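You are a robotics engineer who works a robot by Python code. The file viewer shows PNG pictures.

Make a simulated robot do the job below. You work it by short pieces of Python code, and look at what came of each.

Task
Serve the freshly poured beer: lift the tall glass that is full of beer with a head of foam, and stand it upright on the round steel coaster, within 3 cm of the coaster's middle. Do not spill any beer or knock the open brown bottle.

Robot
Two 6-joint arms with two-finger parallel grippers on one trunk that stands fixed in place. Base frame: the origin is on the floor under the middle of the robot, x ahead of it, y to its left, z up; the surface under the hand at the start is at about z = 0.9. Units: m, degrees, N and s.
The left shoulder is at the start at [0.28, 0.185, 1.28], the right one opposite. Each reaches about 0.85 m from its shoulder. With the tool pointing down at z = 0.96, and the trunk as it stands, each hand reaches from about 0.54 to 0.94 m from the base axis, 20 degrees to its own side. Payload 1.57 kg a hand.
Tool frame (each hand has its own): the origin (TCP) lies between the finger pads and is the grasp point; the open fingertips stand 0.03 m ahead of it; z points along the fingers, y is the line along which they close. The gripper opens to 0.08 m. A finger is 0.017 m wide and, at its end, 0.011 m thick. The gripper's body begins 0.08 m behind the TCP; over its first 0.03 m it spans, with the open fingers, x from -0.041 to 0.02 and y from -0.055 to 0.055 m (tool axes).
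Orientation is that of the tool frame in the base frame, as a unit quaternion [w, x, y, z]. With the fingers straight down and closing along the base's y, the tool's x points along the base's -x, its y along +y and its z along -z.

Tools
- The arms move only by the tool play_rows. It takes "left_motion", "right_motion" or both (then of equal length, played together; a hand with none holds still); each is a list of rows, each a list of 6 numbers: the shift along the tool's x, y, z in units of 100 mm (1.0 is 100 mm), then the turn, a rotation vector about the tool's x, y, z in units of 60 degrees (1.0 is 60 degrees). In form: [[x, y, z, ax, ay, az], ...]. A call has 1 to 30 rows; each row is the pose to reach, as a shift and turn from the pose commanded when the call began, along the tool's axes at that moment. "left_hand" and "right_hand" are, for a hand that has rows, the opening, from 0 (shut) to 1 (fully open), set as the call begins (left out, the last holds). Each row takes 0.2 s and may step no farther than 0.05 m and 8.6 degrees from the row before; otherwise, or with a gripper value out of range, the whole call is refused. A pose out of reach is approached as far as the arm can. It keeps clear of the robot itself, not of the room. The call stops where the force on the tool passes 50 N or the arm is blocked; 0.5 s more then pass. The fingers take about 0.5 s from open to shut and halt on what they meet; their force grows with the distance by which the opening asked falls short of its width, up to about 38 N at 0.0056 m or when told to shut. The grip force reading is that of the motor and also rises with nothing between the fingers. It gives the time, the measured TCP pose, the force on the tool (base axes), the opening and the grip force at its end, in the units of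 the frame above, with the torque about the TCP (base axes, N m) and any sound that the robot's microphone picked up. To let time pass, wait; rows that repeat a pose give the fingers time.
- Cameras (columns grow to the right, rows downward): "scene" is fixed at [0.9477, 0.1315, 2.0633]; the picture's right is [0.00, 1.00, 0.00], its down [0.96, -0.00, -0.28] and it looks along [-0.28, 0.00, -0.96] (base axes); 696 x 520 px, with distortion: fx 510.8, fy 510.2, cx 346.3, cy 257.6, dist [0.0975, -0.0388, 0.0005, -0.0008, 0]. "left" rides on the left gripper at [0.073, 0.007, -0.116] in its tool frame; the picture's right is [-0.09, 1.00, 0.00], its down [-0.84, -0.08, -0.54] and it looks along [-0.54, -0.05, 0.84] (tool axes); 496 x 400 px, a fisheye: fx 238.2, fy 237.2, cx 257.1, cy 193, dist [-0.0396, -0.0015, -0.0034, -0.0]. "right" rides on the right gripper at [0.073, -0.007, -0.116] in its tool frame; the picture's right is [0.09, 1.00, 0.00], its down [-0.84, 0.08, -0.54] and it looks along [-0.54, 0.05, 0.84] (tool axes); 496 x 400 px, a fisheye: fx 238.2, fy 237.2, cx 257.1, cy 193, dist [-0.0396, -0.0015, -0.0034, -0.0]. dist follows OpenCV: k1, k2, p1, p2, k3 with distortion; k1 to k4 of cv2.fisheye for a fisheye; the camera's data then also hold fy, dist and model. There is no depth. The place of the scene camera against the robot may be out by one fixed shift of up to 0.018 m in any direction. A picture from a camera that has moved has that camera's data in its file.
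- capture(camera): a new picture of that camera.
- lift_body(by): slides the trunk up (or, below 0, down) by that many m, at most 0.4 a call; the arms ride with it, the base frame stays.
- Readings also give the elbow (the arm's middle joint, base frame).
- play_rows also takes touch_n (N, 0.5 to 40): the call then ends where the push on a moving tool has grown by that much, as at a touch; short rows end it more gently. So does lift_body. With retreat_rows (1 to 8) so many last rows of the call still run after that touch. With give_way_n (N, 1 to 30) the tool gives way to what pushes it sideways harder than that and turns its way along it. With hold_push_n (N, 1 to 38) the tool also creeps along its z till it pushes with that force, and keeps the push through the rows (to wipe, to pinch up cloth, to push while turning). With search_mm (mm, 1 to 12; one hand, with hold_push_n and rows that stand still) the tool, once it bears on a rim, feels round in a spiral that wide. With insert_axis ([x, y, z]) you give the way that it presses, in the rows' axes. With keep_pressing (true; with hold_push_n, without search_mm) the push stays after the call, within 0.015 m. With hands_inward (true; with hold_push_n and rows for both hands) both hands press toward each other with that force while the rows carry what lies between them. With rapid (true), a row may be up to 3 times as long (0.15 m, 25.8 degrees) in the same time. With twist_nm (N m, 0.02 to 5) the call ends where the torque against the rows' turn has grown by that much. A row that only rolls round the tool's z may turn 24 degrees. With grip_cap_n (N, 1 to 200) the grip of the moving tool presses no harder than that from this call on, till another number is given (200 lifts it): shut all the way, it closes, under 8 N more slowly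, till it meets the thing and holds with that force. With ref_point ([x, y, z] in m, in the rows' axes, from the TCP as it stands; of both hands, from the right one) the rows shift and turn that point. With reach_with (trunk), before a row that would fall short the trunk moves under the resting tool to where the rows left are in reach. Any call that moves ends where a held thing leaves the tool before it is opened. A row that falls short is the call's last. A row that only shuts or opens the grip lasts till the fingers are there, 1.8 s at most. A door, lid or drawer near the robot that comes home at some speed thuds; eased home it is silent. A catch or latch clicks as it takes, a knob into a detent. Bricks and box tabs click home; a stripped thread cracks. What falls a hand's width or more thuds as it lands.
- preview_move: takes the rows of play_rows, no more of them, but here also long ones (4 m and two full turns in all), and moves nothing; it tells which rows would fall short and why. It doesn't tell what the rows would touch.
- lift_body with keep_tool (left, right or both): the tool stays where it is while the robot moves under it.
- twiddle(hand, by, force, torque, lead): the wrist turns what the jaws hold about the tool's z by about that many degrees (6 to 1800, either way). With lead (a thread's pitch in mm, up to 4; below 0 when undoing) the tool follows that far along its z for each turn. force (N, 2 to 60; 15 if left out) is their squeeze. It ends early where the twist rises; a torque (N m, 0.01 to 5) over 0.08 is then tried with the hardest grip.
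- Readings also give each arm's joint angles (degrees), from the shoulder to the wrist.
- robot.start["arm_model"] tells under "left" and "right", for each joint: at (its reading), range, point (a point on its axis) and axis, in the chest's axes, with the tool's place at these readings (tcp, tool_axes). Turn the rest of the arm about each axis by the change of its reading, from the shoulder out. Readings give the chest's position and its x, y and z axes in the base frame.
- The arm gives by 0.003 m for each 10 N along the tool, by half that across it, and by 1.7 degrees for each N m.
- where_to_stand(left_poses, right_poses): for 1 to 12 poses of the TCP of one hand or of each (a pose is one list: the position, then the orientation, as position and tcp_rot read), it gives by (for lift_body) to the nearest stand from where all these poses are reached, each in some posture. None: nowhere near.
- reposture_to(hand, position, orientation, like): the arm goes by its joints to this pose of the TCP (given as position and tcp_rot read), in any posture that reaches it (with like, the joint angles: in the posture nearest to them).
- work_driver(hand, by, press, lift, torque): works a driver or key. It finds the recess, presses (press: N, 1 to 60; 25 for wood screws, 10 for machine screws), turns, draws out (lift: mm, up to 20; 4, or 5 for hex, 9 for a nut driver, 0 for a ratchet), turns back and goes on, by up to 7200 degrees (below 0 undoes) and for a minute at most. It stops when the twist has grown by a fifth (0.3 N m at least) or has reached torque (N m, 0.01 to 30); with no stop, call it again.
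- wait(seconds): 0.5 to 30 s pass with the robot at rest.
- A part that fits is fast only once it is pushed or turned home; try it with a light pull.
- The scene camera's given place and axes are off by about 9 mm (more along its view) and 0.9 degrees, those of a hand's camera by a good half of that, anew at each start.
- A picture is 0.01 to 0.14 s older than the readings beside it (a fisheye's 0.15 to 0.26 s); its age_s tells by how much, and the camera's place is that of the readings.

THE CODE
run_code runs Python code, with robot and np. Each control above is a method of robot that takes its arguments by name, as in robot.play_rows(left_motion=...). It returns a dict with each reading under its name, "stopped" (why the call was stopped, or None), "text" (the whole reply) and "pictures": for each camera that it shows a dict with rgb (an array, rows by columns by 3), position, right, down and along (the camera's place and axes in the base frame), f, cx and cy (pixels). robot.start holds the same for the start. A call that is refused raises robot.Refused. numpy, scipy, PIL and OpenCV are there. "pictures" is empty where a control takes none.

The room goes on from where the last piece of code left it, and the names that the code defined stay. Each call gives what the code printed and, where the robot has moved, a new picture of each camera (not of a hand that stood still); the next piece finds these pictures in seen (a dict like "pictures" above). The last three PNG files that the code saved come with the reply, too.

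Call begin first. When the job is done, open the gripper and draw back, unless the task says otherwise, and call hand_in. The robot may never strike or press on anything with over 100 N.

Request:
begin()

```text
The code runs in /workdir/runs/start0.
clock: 0.0
left_position: [0.466, 0.3731, 1.4372]
left_tcp_rot: [0.0, 0.001, 1.0, 0.0]
left_contact_force: [0.0, -0.1, -0.7]
left_torque: [0.01, -0.01, 0.02]
left_finger_gap: 0.08
left_grip_force: 0.0
left_joint angles: [45.4, -10.2, 0.0, 96.9, 0.0, 93.4, -45.4]
left_elbow: [0.2648, 0.1675, 1.6099]
right_position: [0.6025, -0.0926, 1.3931]
right_tcp_rot: [0.0, -0.001, 1.0, 0.0]
right_contact_force: [-0.7, -0.1, 0.5]
right_torque: [0.0, -0.01, 0.01]
right_finger_gap: 0.0798
right_grip_force: 0.0
right_joint angles: [-16.1, 1.1, 0.0, 93.7, 0.0, 85.3, 16.1]
right_elbow: [0.3206, -0.1712, 1.6076]
trunk travel left (down, up): [-0.875, 0.115]
chest position: [0.2799, 0.0002, 1.2788]
chest axes: [[1.0, -0.0002, -0.0001], [0.0002, 1.0, 0.0], [0.0001, 0.0, 1.0]]
at 0 s; pictures: scene, right, left
```

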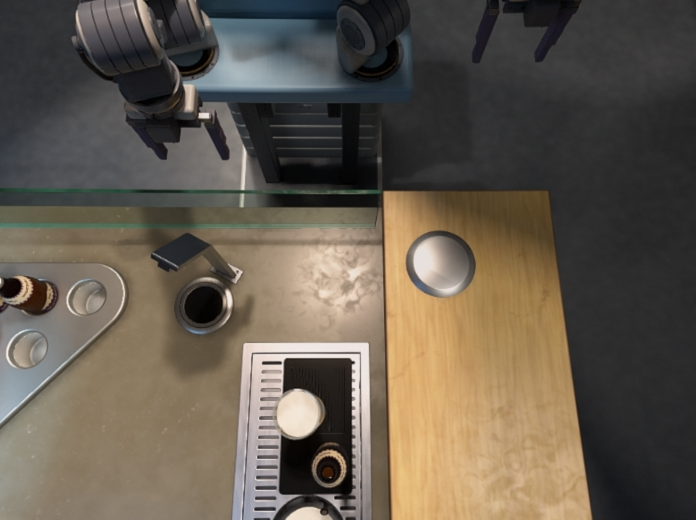

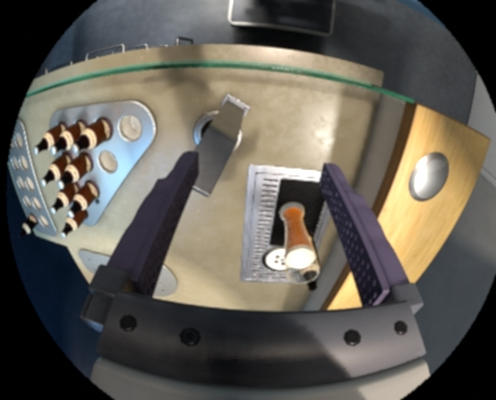

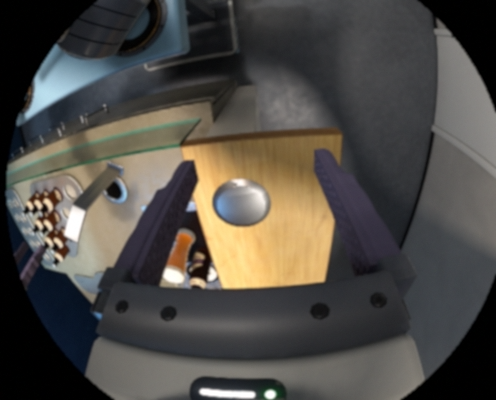

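```python
from PIL import Image
import cv2, json
print({k:v for k,v in robot.start.items() if k not in('pictures',)})
P=robot.start['pictures']
for k,v in P.items():
    print(k,{a:b for a,b in v.items() if a!='rgb'})
def save(im,name,s=2,box=None):
    im=Image.fromarray(im)
    if box: im=im.crop(box)
    im.resize((int(im.width*s),int(im.height*s)),Image.BICUBIC).save(name)
save(P['scene']['rgb'],'s.png',2); save(P['right']['rgb'],'r.png',3); save(P['left']['rgb'],'l.png',3)
```

```text
{'stopped': None, 'text': 'clock: 0.0\nleft_position: [0.466, 0.3731, 1.4372]\nleft_tcp_rot: [0.0, 0.001, 1.0, 0.0]\nleft_contact_force: [0.0, -0.1, -0.7]\nleft_torque: [0.01, -0.01, 0.02]\nleft_finger_gap: 0.08\nleft_grip_force: 0.0\nleft_joint angles: [45.4, -10.2, 0.0, 96.9, 0.0, 93.4, -45.4]\nleft_elbow: [0.2648, 0.1675, 1.6099]\nright_position: [0.6025, -0.0926, 1.3931]\nright_tcp_rot: [0.0, -0.001, 1.0, 0.0]\nright_contact_force: [-0.7, -0.1, 0.5]\nright_torque: [0.0, -0.01, 0.01]\nright_finger_gap: 0.0798\nright_grip_force: 0.0\nright_joint angles: [-16.1, 1.1, 0.0, 93.7, 0.0, 85.3, 16.1]\nright_elbow: [0.3206, -0.1712, 1.6076]\ntrunk travel left (down, up): [-0.875, 0.115]\nchest position: [0.2799, 0.0002, 1.2788]\nchest axes: [[1.0, -0.0002, -0.0001], [0.0002, 1.0, 0.0], [0.0001, 0.0, 1.0]]', 'clock': 0.0, 'left_position': [0.466, 0.3731, 1.4372], 'left_tcp_rot': [0.0, 0.001, 1.0, 0.0], 'left_contact_force': [0.0, -0.1, -0.7], 'left_torque': [0.01, -0.01, 0.02], 'left_finger_gap': 0.08, 'left_grip_force': 0.0, 'left_joint angles': [45.4, -10.2, 0.0, 96.9, 0.0, 93.4, -45.4], 'left_elbow': [0.2648, 0.1675, 1.6099], 'right_position': [0.6025, -0.0926, 1.3931], 'right_tcp_rot': [0.0, -0.001, 1.0, 0.0], 'right_contact_force': [-0.7, -0.1, 0.5], 'right_torque': [0.0, -0.01, 0.01],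 'right_finger_gap': 0.0798, 'right_grip_force': 0.0, 'right_joint angles': [-16.1, 1.1, 0.0, 93.7, 0.0, 85.3, 16.1], 'right_elbow': [0.3206, -0.1712, 1.6076], 'trunk travel left (down, up)': [-0.875, 0.115], 'chest position': [0.2799, 0.0002, 1.2788], 'chest axes': [[1.0, -0.0002, -0.0001], [0.0002, 1.0, 0.0], [0.0001, 0.0, 1.0]], 'arm_model': {'left': {'at': [45.37, -10.25, 0.0, 96.88, -0.01, 93.37, -45.38], 'range': [[-112.0, 112.0], [-18.0, 155.0], [0.0, 0.0], [2.0, 147.0], [-164.0, 164.0], [-115.0, 115.0], [-172.0, 172.0]], 'point': [[-0.0001, 0.185, -0.0999], [-0.0001, 0.185, 0.0001], [-0.0124, 0.1725, 0.0971], [-0.0166, 0.1682, 0.3298], [0.0473, 0.233, 0.3707], [0.1863, 0.3737, 0.3823], [0.1863, 0.3737, 0.3123]], 'axis': [[-0.0001, 0.0, 1.0], [-0.7116, 0.7026, 0.0], [0.0, 0.0, 0.0], [-0.7116, 0.7026, 0.0], [-0.7014, -0.7104, -0.0588], [-0.7116, 0.7026, 0.0001], [0.0, -0.0001, 1.0]], 'slides': [False, False, False, False, False, False, False], 'tcp': [0.1863, 0.3738, 0.1573], 'tool_axes': [[-1.0, 0.0002, 0.0], [0.0002, 1.0, 0.0001], [0.0, 0.0001, -1.0]]}, 'right': {'at': [-16.07, 1.06, 0.0, 93.67, -0.01, 85.26, 16.09], 'range': [[-112.0, 112.0], [-18.0, 155.0], [0.0, 0.0], [2.0, 147.0], [-164.0, 164.0], [-115.0, 115.0], [-172.0, 172.0]], 'point': [[-0.0001, -0.185, -0.0999], [-0.0001, -0.185, 0.0001], [0.0017, -0.1845, 0.0987], [0.0398, -0.1735, 0.328], [0.1319, -0.147, 0.3557], [0.3217, -0.0924, 0.3394], [0.3217, -0.0924, 0.2694]], 'axis': [[0.0001, 0.0, -1.0], [-0.2768, 0.9609, 0.0], [0.0, 0.0, 0.0], [-0.2768, 0.9609, 0.0], [0.9577, 0.2758, -0.0824], [-0.2768, 0.9609, -0.0001], [0.0002, 0.0, -1.0]], 'slides': [False, False, False, False, False, False, False], 'tcp': [0.3217, -0.0924, 0.1144], 'tool_axes': [[-1.0, 0.0004, -0.0002], [0.0004, 1.0, 0.0], [0.0002, 0.0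, -1.0]]}}}
scene {'position': array([0.9477, 0.1315, 2.0633]), 'right': array([0.0037, 1.    , 0.    ]), 'down': array([ 0.959 , -0.0035, -0.2834]), 'along': array([-0.2834,  0.001 , -0.959 ]), 'f': 510.8, 'cx': 346.3, 'cy': 257.6, 'fy': 510.2, 'dist': array([ 0.0975, -0.0388,  0.0005, -0.0008,  0.    ]), 'model': 'radial', 'age_s': 0.046}
right {'position': array([ 0.5293, -0.0973,  1.5104]), 'right': array([-9.220e-02,  9.957e-01,  7.000e-04]), 'down': array([0.8364, 0.077 , 0.5427]), 'along': array([ 0.5403,  0.0506, -0.8399]), 'f': 238.2, 'cx': 257.1, 'cy': 193.0, 'fy': 237.2, 'dist': array([-0.0396, -0.0015, -0.0034, -0.    ]), 'model': 'fisheye', 'age_s': 0.232}
left {'position': array([0.3925, 0.3806, 1.5544]), 'right': array([ 0.0923,  0.9957, -0.0014]), 'down': array([ 0.8373, -0.0769,  0.5414]), 'along': array([ 0.539 , -0.0511, -0.8408]), 'f': 238.2, 'cx': 257.1, 'cy': 193.0, 'fy': 237.2, 'dist': array([-0.0396, -0.0015, -0.0034, -0.    ]), 'model': 'fisheye', 'age_s': 0.189}
at 0 s; pictures: s.png, r.png, l.png
```

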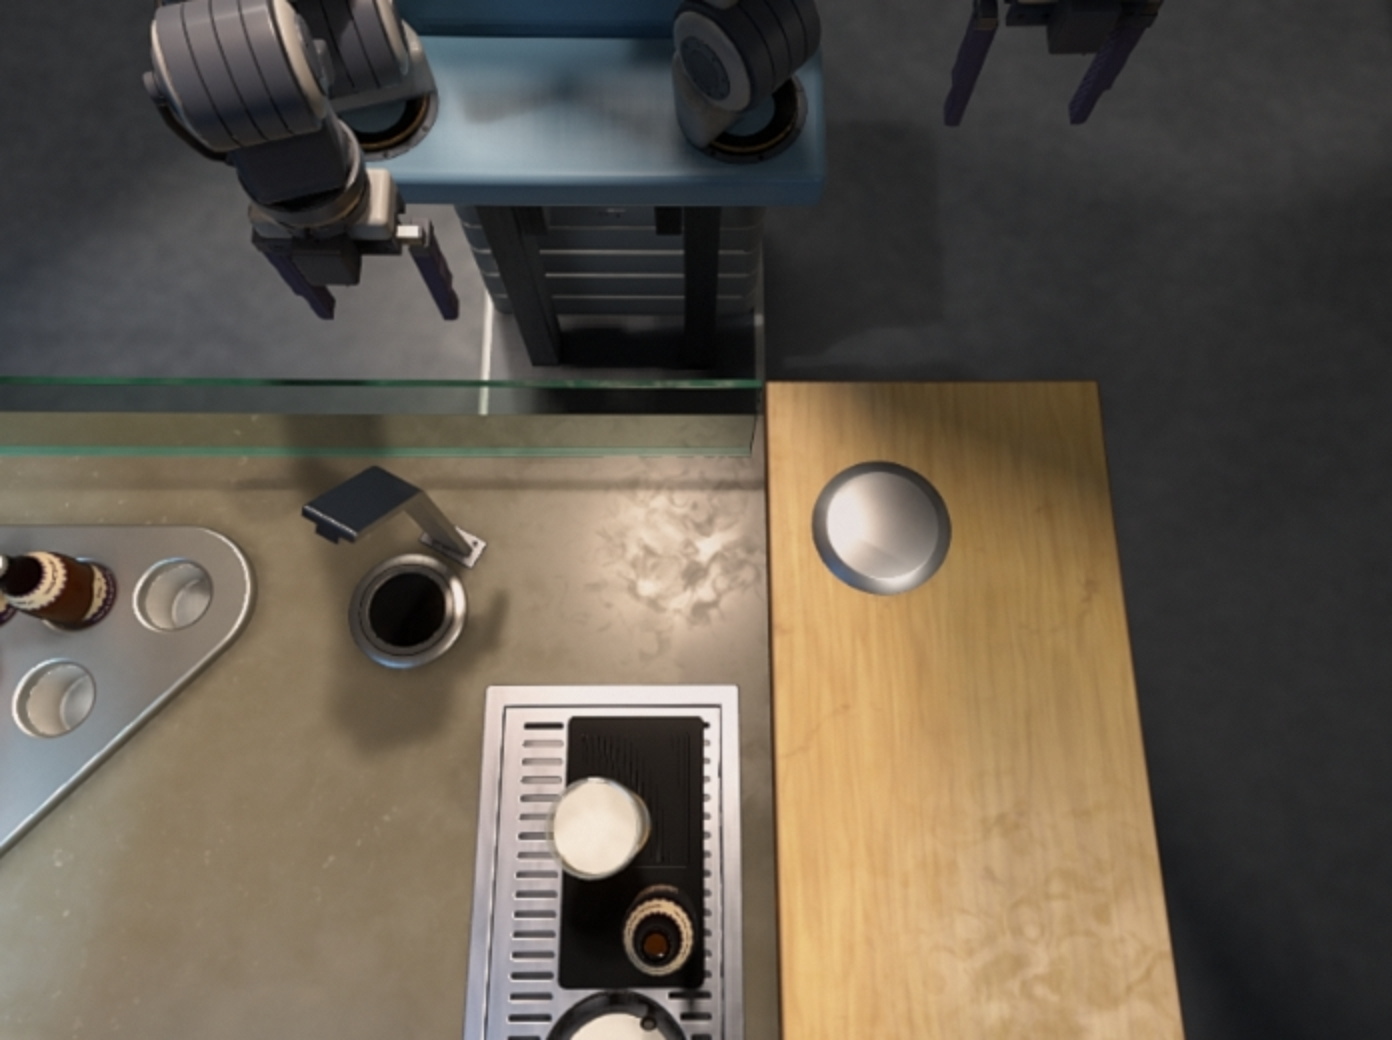

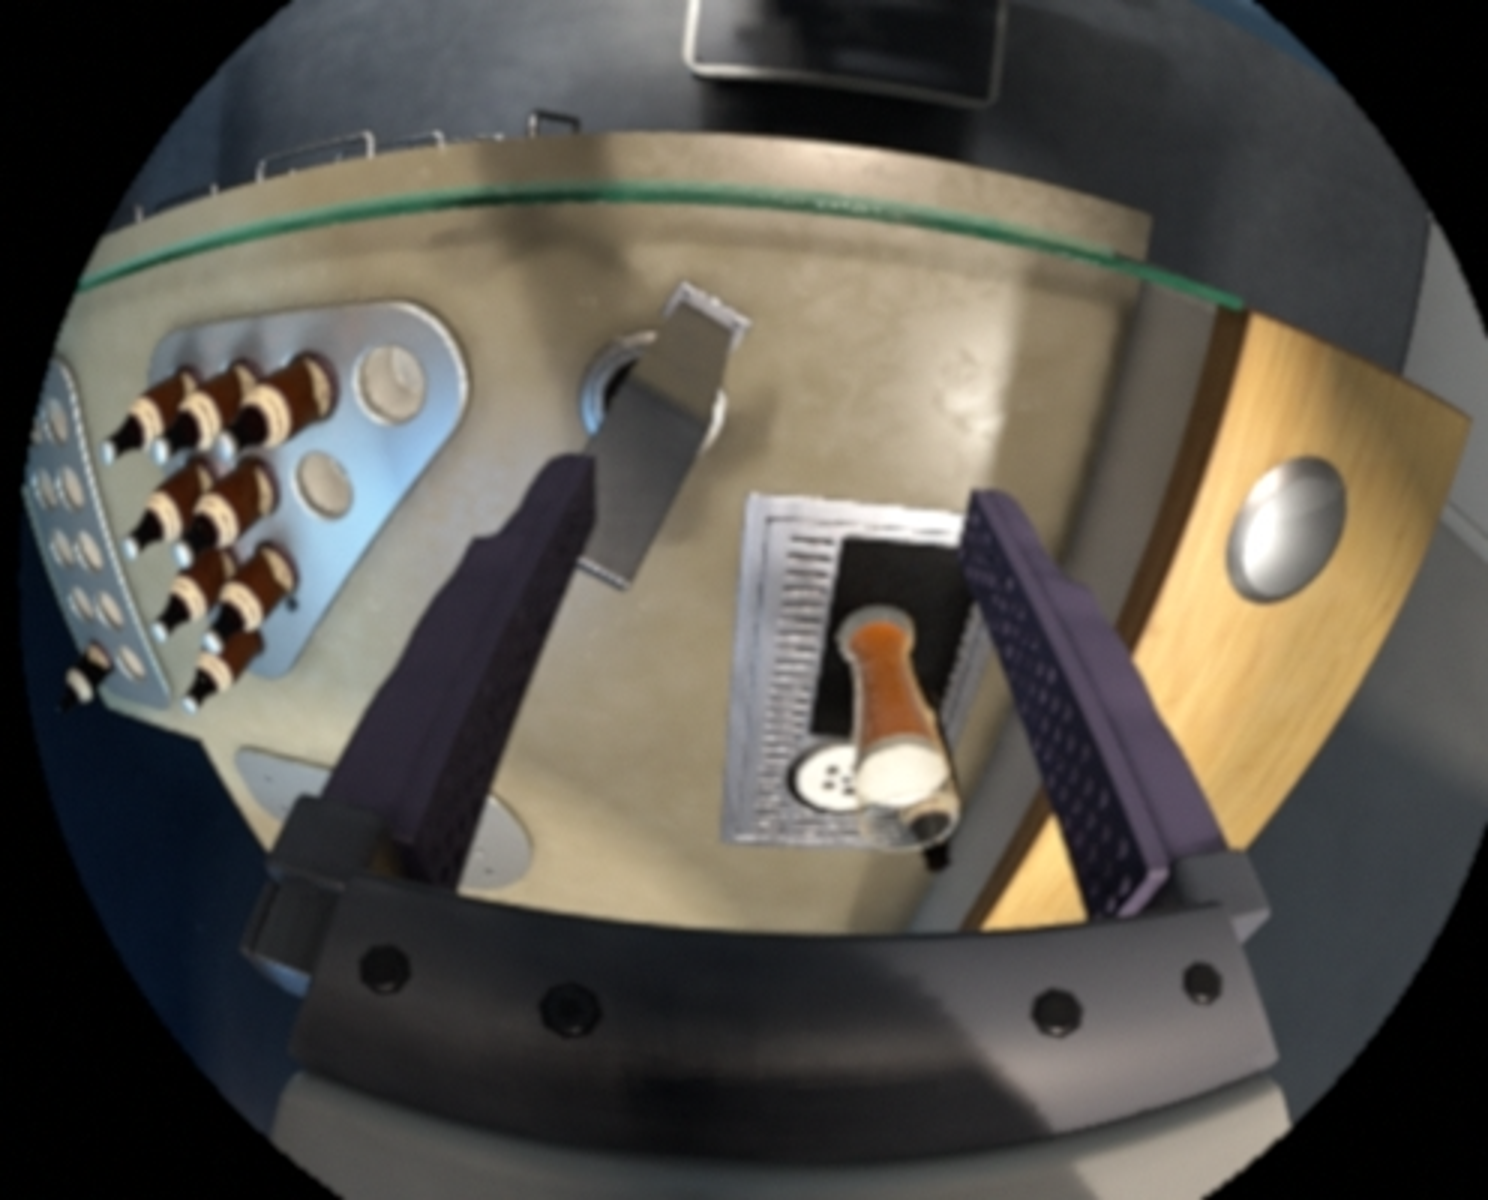

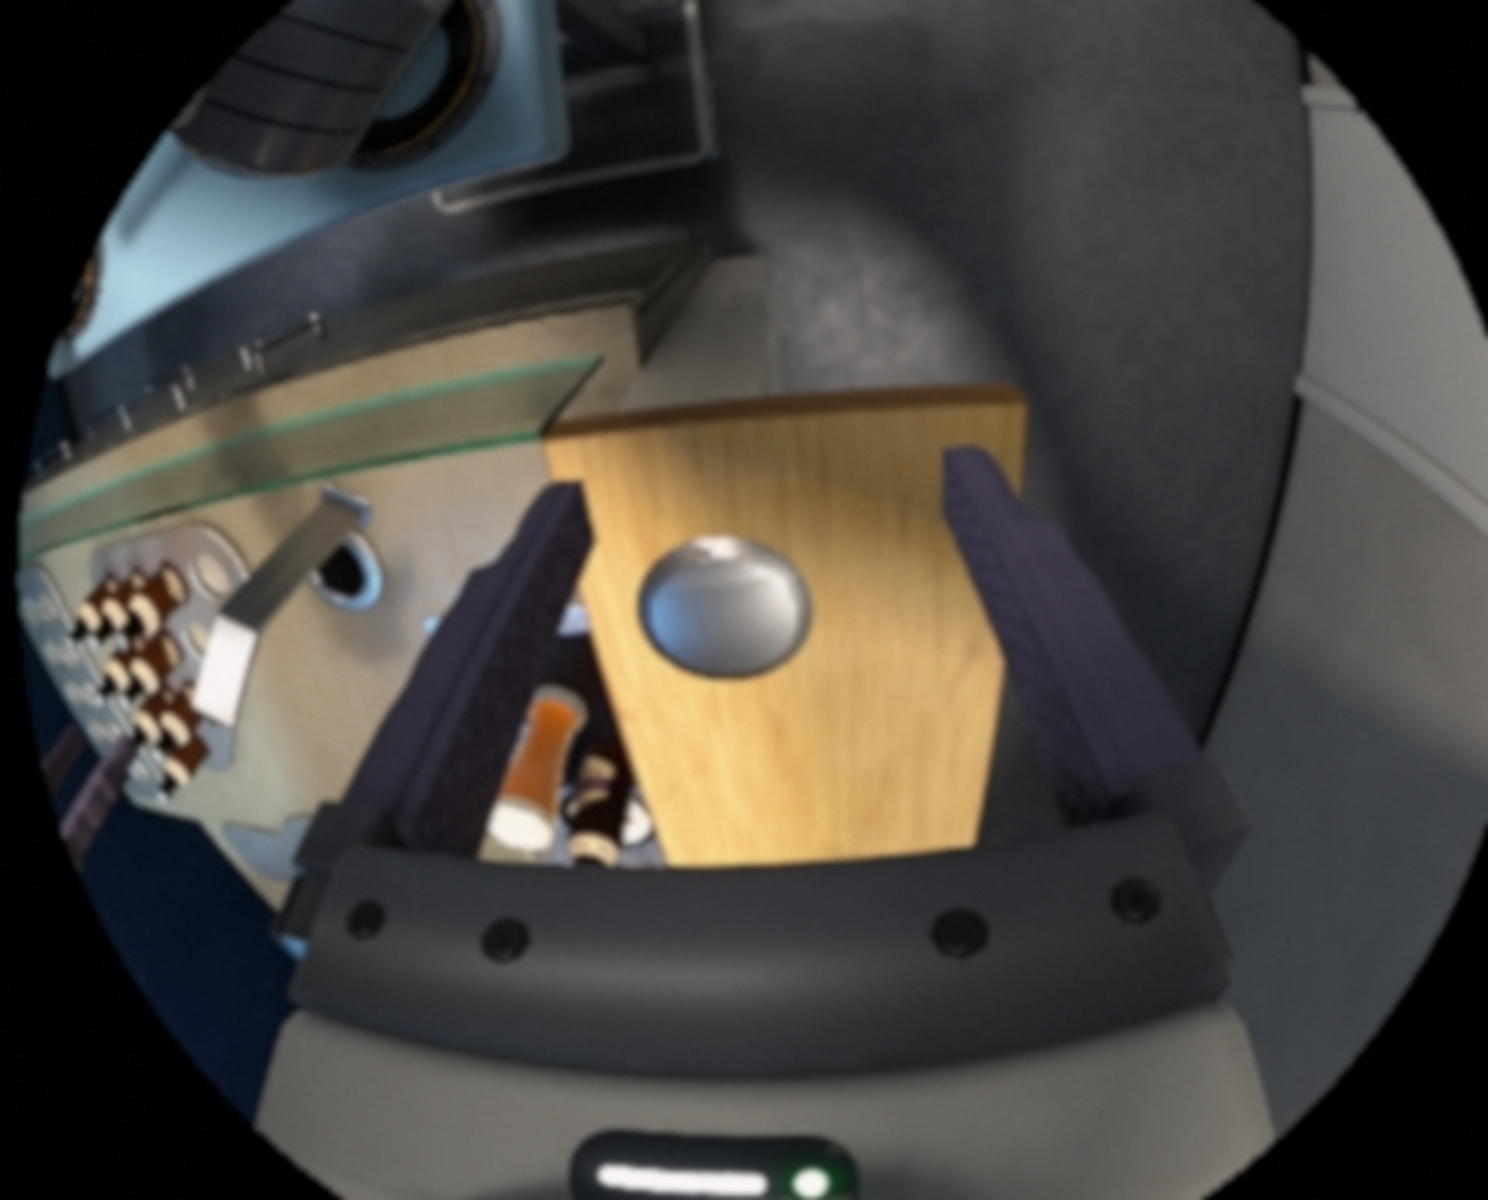

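```python
from scipy.spatial.transform import Rotation as Rot
def ray(c,u,v):
    K=np.array([[c['f'],0,c['cx']],[0,c['fy'],c['cy']],[0,0,1.]])
    if c['model']=='fisheye':
        x=(u-c['cx'])/c['f']; y=(v-c['cy'])/c['fy']; td=np.hypot(x,y); k=c['dist']; t=td
        for _ in range(30):
            t-= (t*(1+k[0]*t**2+k[1]*t**4+k[2]*t**6+k[3]*t**8)-td)/(1+3*k[0]*t**2+5*k[1]*t**4+7*k[2]*t**6+9*k[3]*t**8)
        d=np.array([x/td*np.sin(t),y/td*np.sin(t),np.cos(t)])
    else:
        p=cv2.undistortPoints(np.array([[[u,v]]],float),K,np.array(c['dist'],float))[0,0]
        d=np.array([p[0],p[1],1.])
    d=d[0]*np.array(c['right'])+d[1]*np.array(c['down'])+d[2]*np.array(c['along'])
    return np.array(c['position']),d/np.linalg.norm(d)
def proj(c,X):
    X=np.atleast_2d(X)-np.array(c['position'])
    M=np.array([c['right'],c['down'],c['along']]); q=X@M.T
    if c['model']=='fisheye':
        r=np.hypot(q[:,0],q[:,1]); t=np.arctan2(r,q[:,2]); k=c['dist']
        td=t*(1+k[0]*t**2+k[1]*t**4+k[2]*t**6+k[3]*t**8)
        return np.c_[c['cx']+c['f']*td*q[:,0]/r,c['cy']+c['fy']*td*q[:,1]/r]
    K=np.array([[c['f'],0,c['cx']],[0,c['fy'],c['cy']],[0,0,1.]])
    return cv2.projectPoints(q,np.zeros(3),np.zeros(3),K,np.array(c['dist'],float))[0][:,0]
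def tri(*obs):
    A=np.zeros((3,3));b=np.zeros(3);rs=[]
    for c,u,v in obs:
        o,d=ray(c,u,v);M=np.eye(3)-np.outer(d,d);A+=M;b+=M@o;rs.append((o,M))
    X=np.linalg.solve(A,b)
    return X.round(4),[round(float(np.linalg.norm(M@(X-o))),4) for o,M in rs]
def onz(c,u,v,z):
    o,d=ray(c,u,v); return (o+d*(z-o[2])/d[2]).round(4)
S,R,L=P['scene'],P['right'],P['left']
print('coaster',tri((S,441,264),(R,1287/3,530/3),(L,725/3,606/3)))
print('wood corner near-left',tri((S,1097/2,381/2),(R,1470/3,418/3),(L,1027/3,403/3)))
print('wood corner near-right',tri((S,767/2,381/2),(R,1250/3,312/3),(L,545/3,438/3)))
print('screen top',tri((S,762/2,383/2),(R,1242/3,305/3),(L,545/3,437/3)))
print('screen bottom',tri((S,752/2,454/2),(L,603/3,357/3)))
print('foam',tri((S,598/2,828/2),(R,903/3,775/3),(L,522/3,828/3)))
print('glass base',tri((R,877/3,638/3),(L,560/3,708/3)))
print('bottle top',tri((S,655/2,945/2),(R,937/3,862/3)))
print('tray corner',tri((S,488/2,686/2),(R,750/3,492/3),(L,427/3,622/3)))
print('opener',tri((S,353/2,540/2),(R,627/3,588/3),(L,232/3,725/3)))
print('opener',tri((S,422/2,490/2),(R,708/3,425/3),(L,258/3,628/3)))
```

```text
coaster (array([0.6889, 0.3146, 1.1275]), [0.005, 0.0058, 0.0045])
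wood corner near-left (array([0.5422, 0.5278, 1.1338]), [0.0042, 0.0044, 0.0033])
wood corner near-right (array([0.5406, 0.2105, 1.1289]), [0.008, 0.0056, 0.0057])
screen top (array([0.5401, 0.2071, 1.1229]), [0.0086, 0.0039, 0.0073])
screen bottom (array([0.538 , 0.207 , 0.9241]), [0.0044, 0.0044])
foam (array([0.9589, 0.0541, 1.122 ]), [0.0069, 0.0032, 0.0078])
glass base (array([0.9741, 0.0564, 0.9158]), [0.0015, 0.0015])
bottle top (array([1.0441, 0.0999, 1.1558]), [0.0009, 0.0009])
tray corner (array([ 0.8137, -0.0867,  0.9251]), [0.0093, 0.0033, 0.0118])
opener (array([ 0.7241, -0.1505,  1.2181]), [0.0066, 0.0043, 0.0064])
opener (array([ 0.6604, -0.1158,  1.1529]), [0.0073, 0.0048, 0.007])
at 0 s; pictures: none, as the robot has not moved
```

```python
from scipy.optimize import least_squares
AM=robot.start['arm_model']
def q2R(q): return Rot.from_quat([q[1],q[2],q[3],q[0]]).as_matrix()
def R2q(M):
    q=Rot.from_matrix(M).as_quat(); return [float(q[3]),float(q[0]),float(q[1]),float(q[2])]
def fk(h,q,chest=(0.28,0,1.279)):
    m=AM[h];Rm=np.eye(3);t=np.zeros(3);pts=[]
    for i in range(7):
        p=np.array(m['point'][i]);a=np.array(m['axis'][i]);pts.append(Rm@p+t+chest)
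        if np.linalg.norm(a)<.5: continue
        Ri=Rot.from_rotvec(a/np.linalg.norm(a)*np.radians(q[i]-m['at'][i])).as_matrix()
        t=Rm@(p-Ri@p)+t;Rm=Rm@Ri
    return Rm@np.array(m['tcp'])+t+chest,Rm@np.array(m['tool_axes']).T,np.array(pts)
def ik(h,p,M,q0,chest=(0.28,0,1.279)):
    idx=[0,1,3,4,5,6];rg=np.array(AM[h]['range'])[idx]
    def full(x): q=np.zeros(7);q[idx]=x;return q
    def f(x):
        a,B,_=fk(h,full(x),chest);return np.r_[a-p,0.2*Rot.from_matrix(B@M.T).as_rotvec()]
    r=least_squares(f,np.clip(np.array(q0,float)[idx],rg[:,0]+.1,rg[:,1]-.1),bounds=(rg[:,0],rg[:,1]))
    return full(r.x),np.linalg.norm(r.fun)
def ori(head,pitch,roll=0):
    # pitch: degrees below the horizontal; roll 0 = camera below
    return (Rot.from_euler('z',head,degrees=True)*Rot.from_euler('y',pitch+90,degrees=True)*Rot.from_euler('z',roll,degrees=True)).as_matrix()
print(ori(0,90).round(2))
np.set_printoptions(precision=4,suppress=True,linewidth=160)
for p,hd,pt in [((.965,.055,1.03),-10,20),((.965,.055,1.03),0,20),((.965,.055,1.03),10,20),((.86,.055,1.06),0,20),((.965,.055,1.3),0,20),((.689,.315,1.25),18,20),((.689,.315,1.25),50,20),((.63,.245,1.28),50,20),((.689,.315,1.25),70,20),((.66,.22,1.28),70,20)]:
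    q,e=ik('left',np.array(p),ori(hd,pt),[0,30,0,90,0,-30,0]);pts=fk('left',q)[2]
    print(p,hd,q.round(0),round(e,4),'elbow',pts[3].round(2),'wrist',pts[5].round(2))
```

```text
[[-1.  0.  0.]
 [ 0.  1.  0.]
 [-0.  0. -1.]]
(0.965, 0.055, 1.03) -10 [-11.  71.   0.  82.   1. -43.  -1.] 0.0 elbow [0.6  0.12 1.35] wrist [0.76 0.09 1.11]
(0.965, 0.055, 1.03) 0 [-15.  72.   0.  80.  21. -43. -10.] 0.0 elbow [0.59 0.1  1.35] wrist [0.75 0.05 1.11]
(0.965, 0.055, 1.03) 10 [-19.  73.   0.  76.  41. -44. -21.] 0.0 elbow [0.59 0.08 1.34] wrist [0.76 0.02 1.11]
(0.86, 0.055, 1.06) 0 [-19.  59.   0. 110.  21. -60.  -4.] 0.0 elbow [0.56 0.08 1.42] wrist [0.65 0.05 1.14]
(0.965, 0.055, 1.3) 0 [-15.  38.   0.  87.  46. -20. -39.] 0.0 elbow [0.5  0.12 1.51] wrist [0.75 0.05 1.38]
(0.689, 0.315, 1.25) 18 [ 17.  10.   0. 147.   1. -44.  -1.] 0.0198 elbow [0.37 0.21 1.6 ] wrist [0.51 0.26 1.34]
(0.689, 0.315, 1.25) 50 [ -7.  17.   0. 140.  66. -59. -22.] 0.0 elbow [0.41 0.17 1.58] wrist [0.55 0.15 1.33]
(0.63, 0.245, 1.28) 50 [-25.   7.   0. 146.  86. -66. -29.] 0.0 elbow [0.35 0.15 1.6 ] wrist [0.49 0.08 1.36]
(0.689, 0.315, 1.25) 70 [-12.  25.   0. 126.  93. -69. -32.] 0.0 elbow [0.45 0.15 1.56] wrist [0.62 0.12 1.33]
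(0.66, 0.22, 1.28) 70 [-28.  21.   0. 124. 108. -78. -36.] 0.0 elbow [0.41 0.11 1.57] wrist [0.59 0.02 1.36]
at 0 s; pictures: none, as the robot has not moved
```

```python
from scipy.spatial.transform import Slerp
ST=dict(robot.start)
def upd(r):
    ST.update({k:v for k,v in r.items() if k not in('pictures',)});return r
def pose(h): return np.array(ST[h+'_position']),q2R(ST[h+'_tcp_rot'])
def rows_for(h,path):
    p0,R0=pose(h)
    return [list(map(float,np.r_[R0.T@(p-p0)/0.1,np.degrees(Rot.from_matrix(R0.T@M).as_rotvec())/60])) for p,M in path]
def line(a,A,b,B,ds=0.025,da=5,ease=True,n=None):
    ang=np.degrees(Rot.from_matrix(A.T@B).magnitude())
    k=1.5 if ease else 1
    n=n or max(2,int(np.ceil(k*max(np.linalg.norm(b-a)/ds,ang/da))))
    sl=Slerp([0,1],Rot.from_matrix([A,B]));out=[]
    for i in range(1,n+1):
        s=i/n
        if ease: s=3*s*s-2*s**3
        out.append((a+(b-a)*s,sl(min(s,1)).as_matrix()))
    return out
def hp(M):
    z=M[:,2];return np.round([np.degrees(np.arctan2(z[1],z[0])),-np.degrees(np.arcsin(z[2])),np.degrees(np.arcsin(M[2,1]))],2)
def rep(r,h):
    print('t',r['clock'],'stopped',r['stopped'],'pos',r[h+'_position'],'head/pitch/roll',hp(q2R(r[h+'_tcp_rot'])),'F',r[h+'_contact_force'],'T',r[h+'_torque'],'gap',r[h+'_finger_gap'],r[h+'_grip_force'],'q',r[h+'_joint angles'],'elbow',r[h+'_elbow'],'chest',r.get('chest position'))
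    for l in r['text'].split('\n'):
        if 'sound' in l.lower() or 'short' in l.lower(): print(l)
def go(h,p,M=None,ds=0.035,da=7,n=None,prev=False,**kw):
    a,A=pose(h);M=A if M is None else M
    rows=rows_for(h,line(a,A,np.array(p,float),M,ds,da,n=n))
    if prev: print(robot.preview_move(**{h+'_motion':rows})['text']);return
    r=upd(robot.play_rows(**{h+'_motion':rows},**kw));rep(r,h);return r
go('right',(.83,-.22,1.36),ori(65,80),prev=True)
r=go('right',(.83,-.22,1.36),ori(65,80))
print(r['pictures'].keys())
R1=robot.capture(camera='right')['pictures']['right'];save(R1['rgb'],'r.png',3)
```

```text
every row is in reach
t 3.6 stopped None pos [0.8287, -0.2203, 1.3608] head/pitch/roll [65.82 79.97  0.15] F [-1.0, 0.1, -0.4] T [0.01, -0.01, -0.01] gap 0.0798 0.1 q [7.5, 46.2, 0.0, 30.6, 9.7, 100.1, -70.5] elbow [0.5389, -0.2177, 1.4799] chest [0.2799, 0.0002, 1.2788]
dict_keys([])
at 4 s; pictures: scene, right, r.png
```

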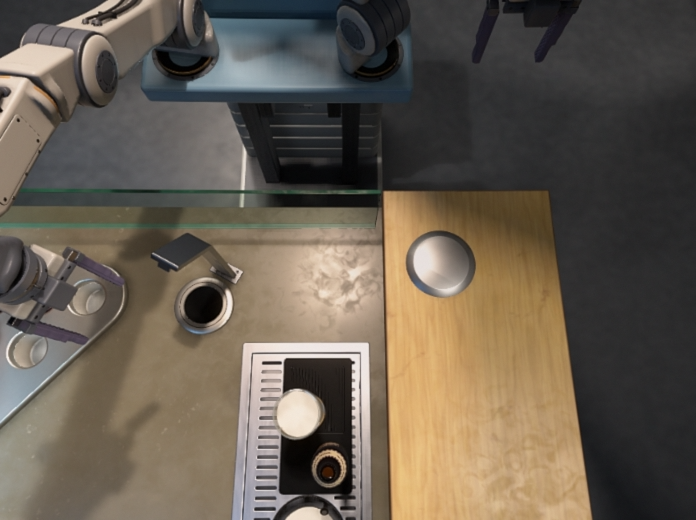

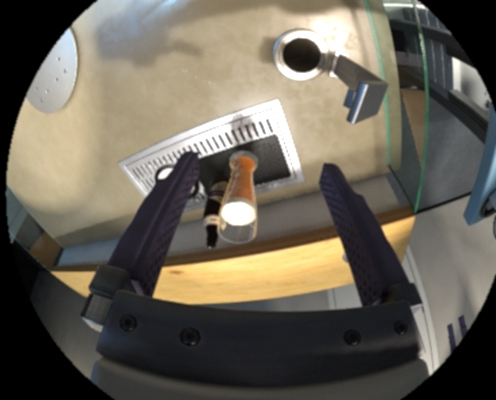

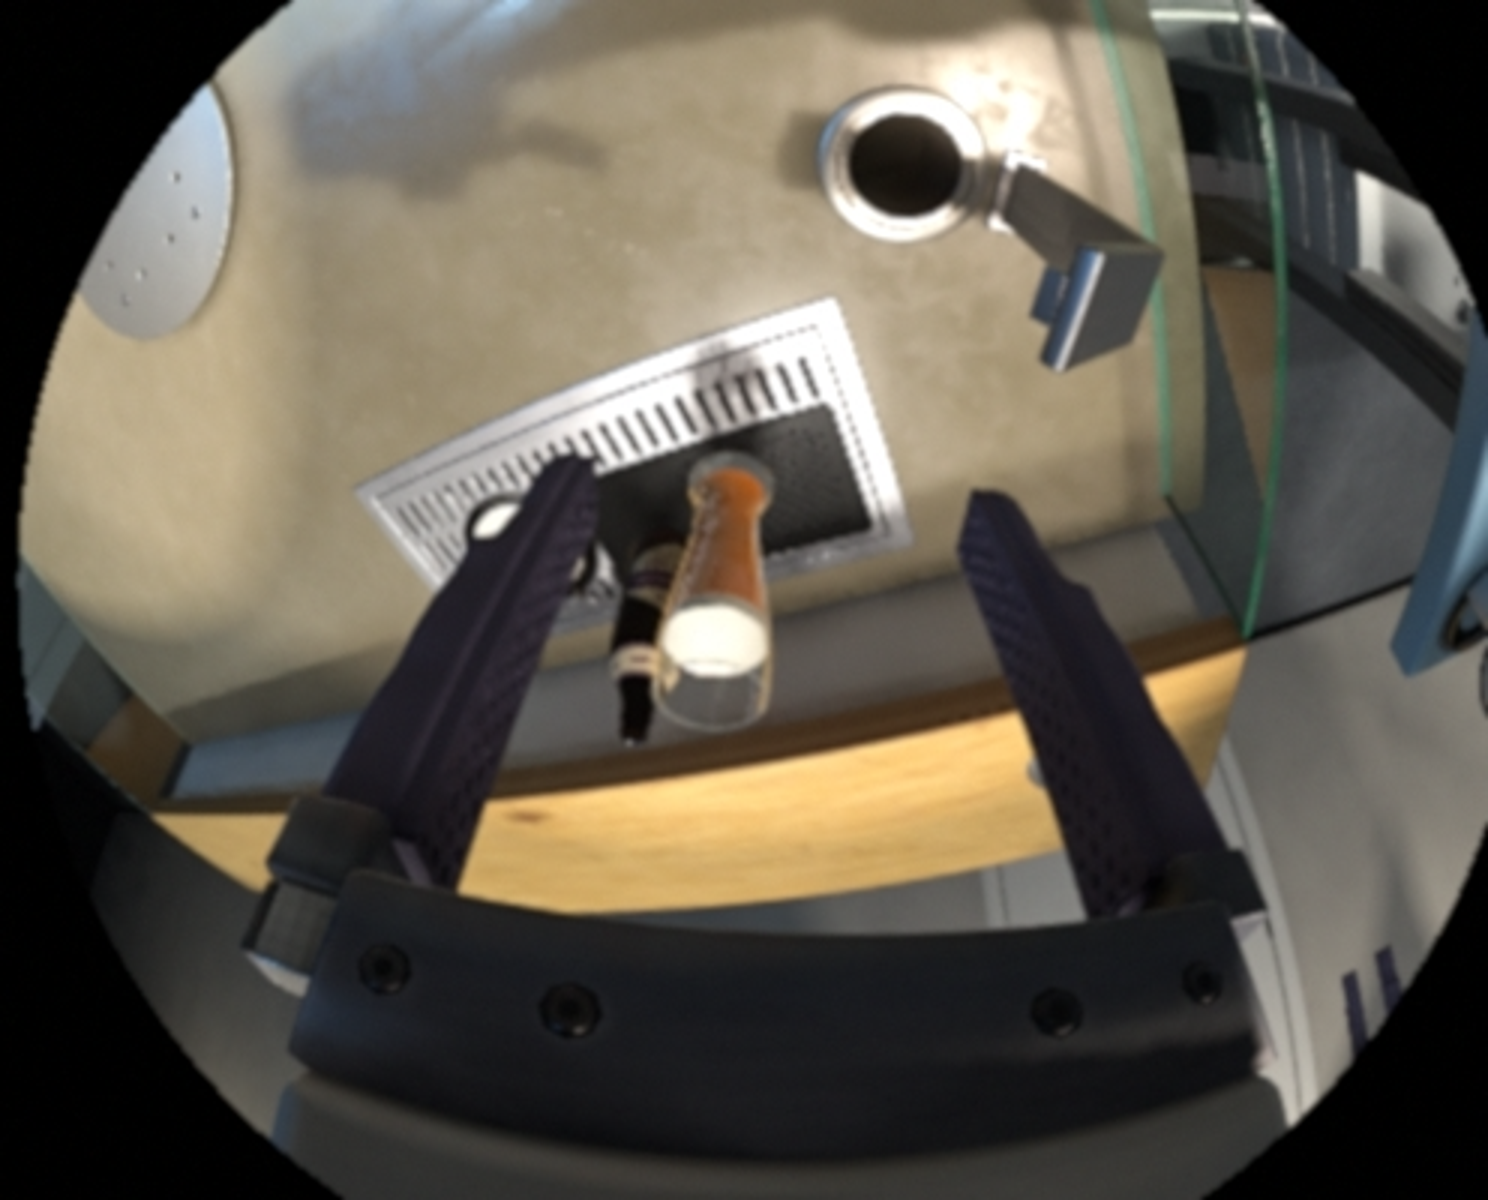

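```python
def cap(c,name=None,s=3,box=None):
    p=upd(robot.capture(camera=c))['pictures'][c]
    if name: save(p['rgb'],name,s,box)
    return p
r=go('left',(.66,.31,1.32),ori(10,80));robot.wait(seconds=0.5)
L1=cap('left','l1.png')
r=go('left',(.80,.08,1.27),ori(0,58));robot.wait(seconds=0.5)
L2=cap('left','l2.png')
```

```text
t 6.3 stopped None pos [0.6607, 0.3121, 1.3198] head/pitch/roll [ 9.67 80.1  -0.06] F [0.8, -1.0, -0.1] T [0.01, 0.0, -0.01] gap 0.08 0.0 q [19.3, 7.1, 0.0, 101.6, 1.9, 61.6, -9.9] elbow [0.3515, 0.2121, 1.6033] chest [0.2799, 0.0002, 1.2788]
t 9.6 stopped None pos [0.7997, 0.0794, 1.2707] head/pitch/roll [ 0.48 58.2   0.19] F [-0.2, -0.5, -1.1] T [-0.01, -0.02, 0.0] gap 0.08 0.0 q [-14.8, 19.8, 0.0, 100.4, -16.3, 29.8, 26.9] elbow [0.4194, 0.1489, 1.5773] chest [0.2799, 0.0001, 1.2788]
at 10 s; pictures: scene, left, l1.png, l2.png
```

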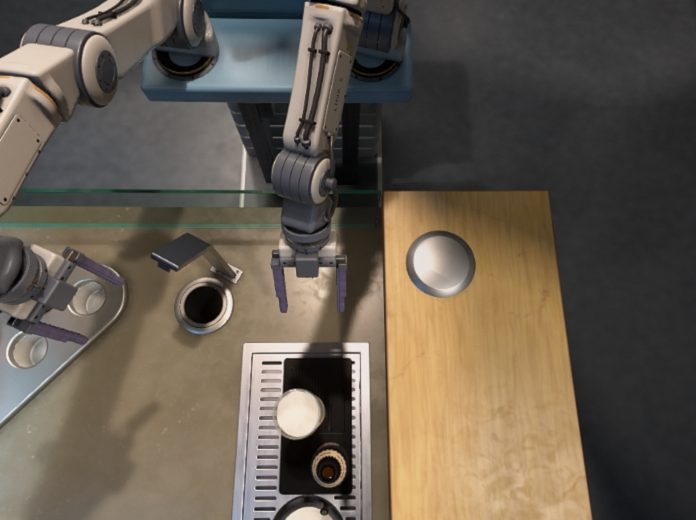

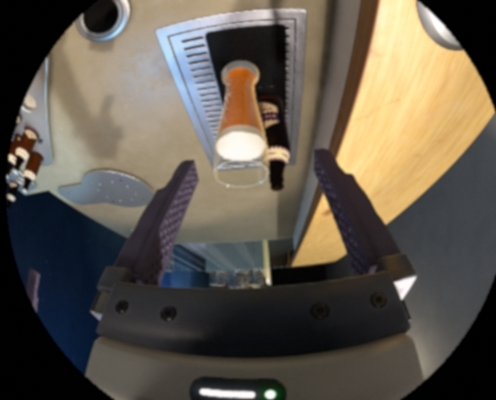

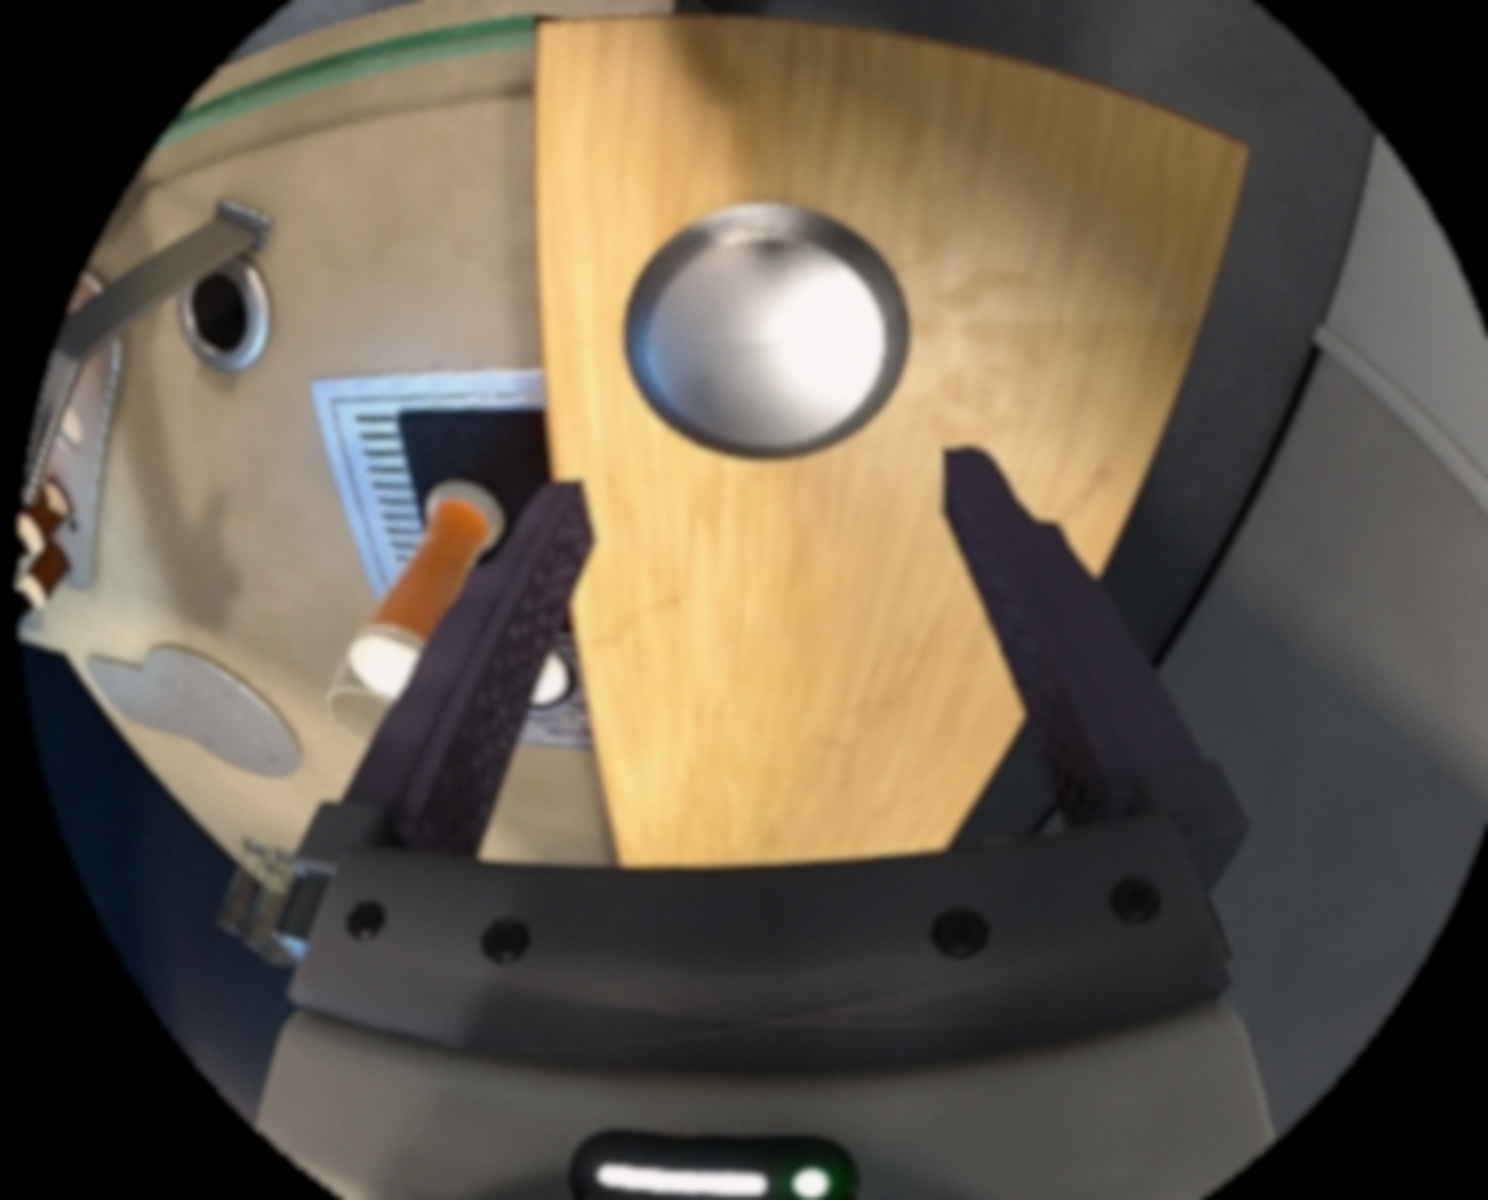

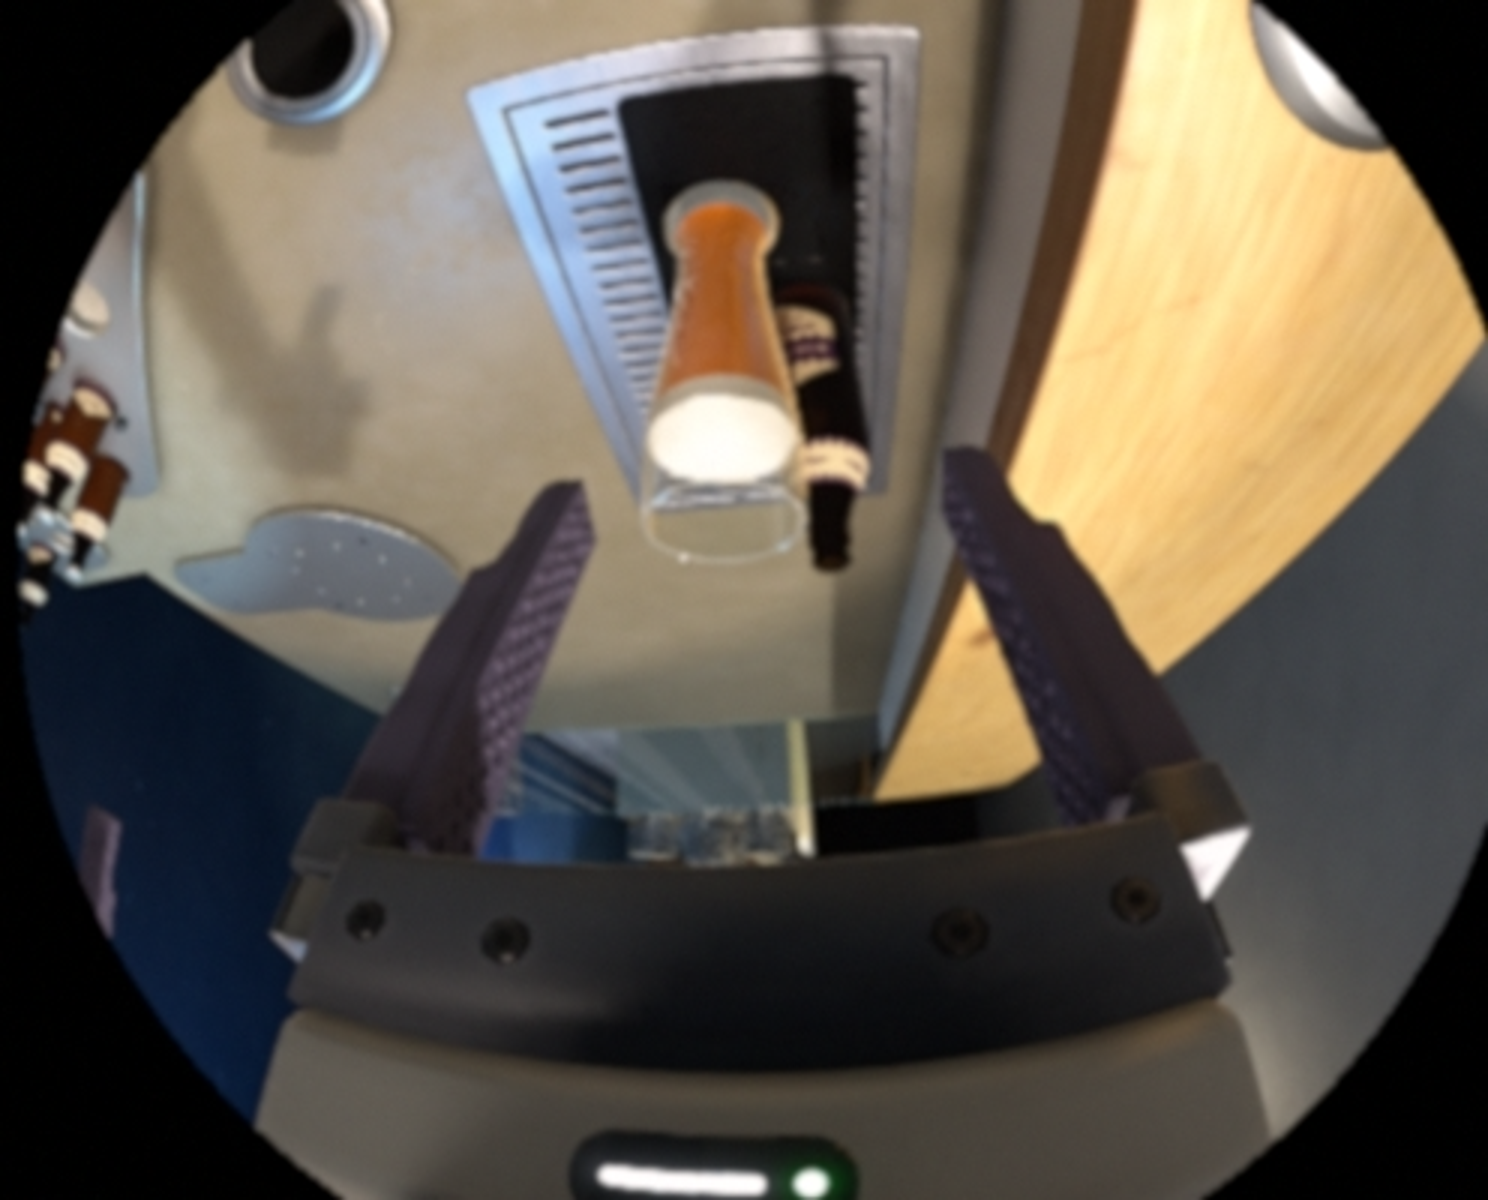

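```python
print('coaster',tri((S,441,264),(R,1287/3,530/3),(L,725/3,606/3),(L1,767/3,337/3)))
print('wood corner',tri((S,1097/2,381/2),(R,1470/3,418/3),(L,1027/3,403/3),(L1,1251/3,150/3)))
print('foam',tri((S,598/2,828/2),(R,903/3,775/3),(L,522/3,828/3),(R1,714/3,638/3),(L2,722/3,437/3)))
print('rim',tri((S,597/2,828/2),(R1,712/3,694/3),(L2,724/3,524/3)))
print('base',tri((R,877/3,638/3),(R1,731/3,488/3),(L2,722/3,226/3),(L1,465/3,519/3)))
print('bottle top',tri((S,655/2,945/2),(R,937/3,862/3),(R1,632/3,736/3),(L2,831/3,561/3)))
print('tray corner',tri((S,488/2,686/2),(R,750/3,492/3),(R1,835/3,297/3),(L1,311/3,381/3),(L2,467/3,93/3)))
print('tray corner',tri((S,738/2,686/2),(R1,914/3,541/3),(L2,919/3,28/3)))
r=go('left',(.84,.06,1.10),ori(0,42),ds=0.025);robot.wait(seconds=0.5)
L3=cap('left','l3.png'); R2=cap('right','r2.png')
```

```text
coaster (array([0.6903, 0.3146, 1.1287]), [0.006, 0.0045, 0.0055, 0.0042])
wood corner (array([0.5447, 0.5277, 1.1329]), [0.0067, 0.0019, 0.0044, 0.0072])
foam (array([0.966 , 0.0506, 1.1131]), [0.0119, 0.006, 0.0071, 0.0101, 0.0023])
rim (array([0.9627, 0.0487, 1.1632]), [0.0092, 0.0092, 0.0016])
base (array([0.9746, 0.0521, 0.9163]), [0.0045, 0.0042, 0.0028, 0.0041])
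bottle top (array([1.0538, 0.0998, 1.1462]), [0.009, 0.0042, 0.0114, 0.0038])
tray corner (array([ 0.8201, -0.0931,  0.9121]), [0.0152, 0.0033, 0.0091, 0.008, 0.0058])
tray corner (array([0.8175, 0.1802, 0.9115]), [0.011, 0.0081, 0.006])
t 12.9 stopped None pos [0.8421, 0.0586, 1.0995] head/pitch/roll [-0.2  41.59 -0.06] F [-0.6, -0.9, -0.1] T [0.02, 0.01, -0.02] gap 0.08 0.0 q [-17.7, 43.3, 0.0, 110.3, -146.7, 24.2, 161.0] elbow [0.5159, 0.1101, 1.4941] chest [0.28, 0.0002, 1.2788]
at 13 s; pictures: scene, left, l3.png, r2.png
```

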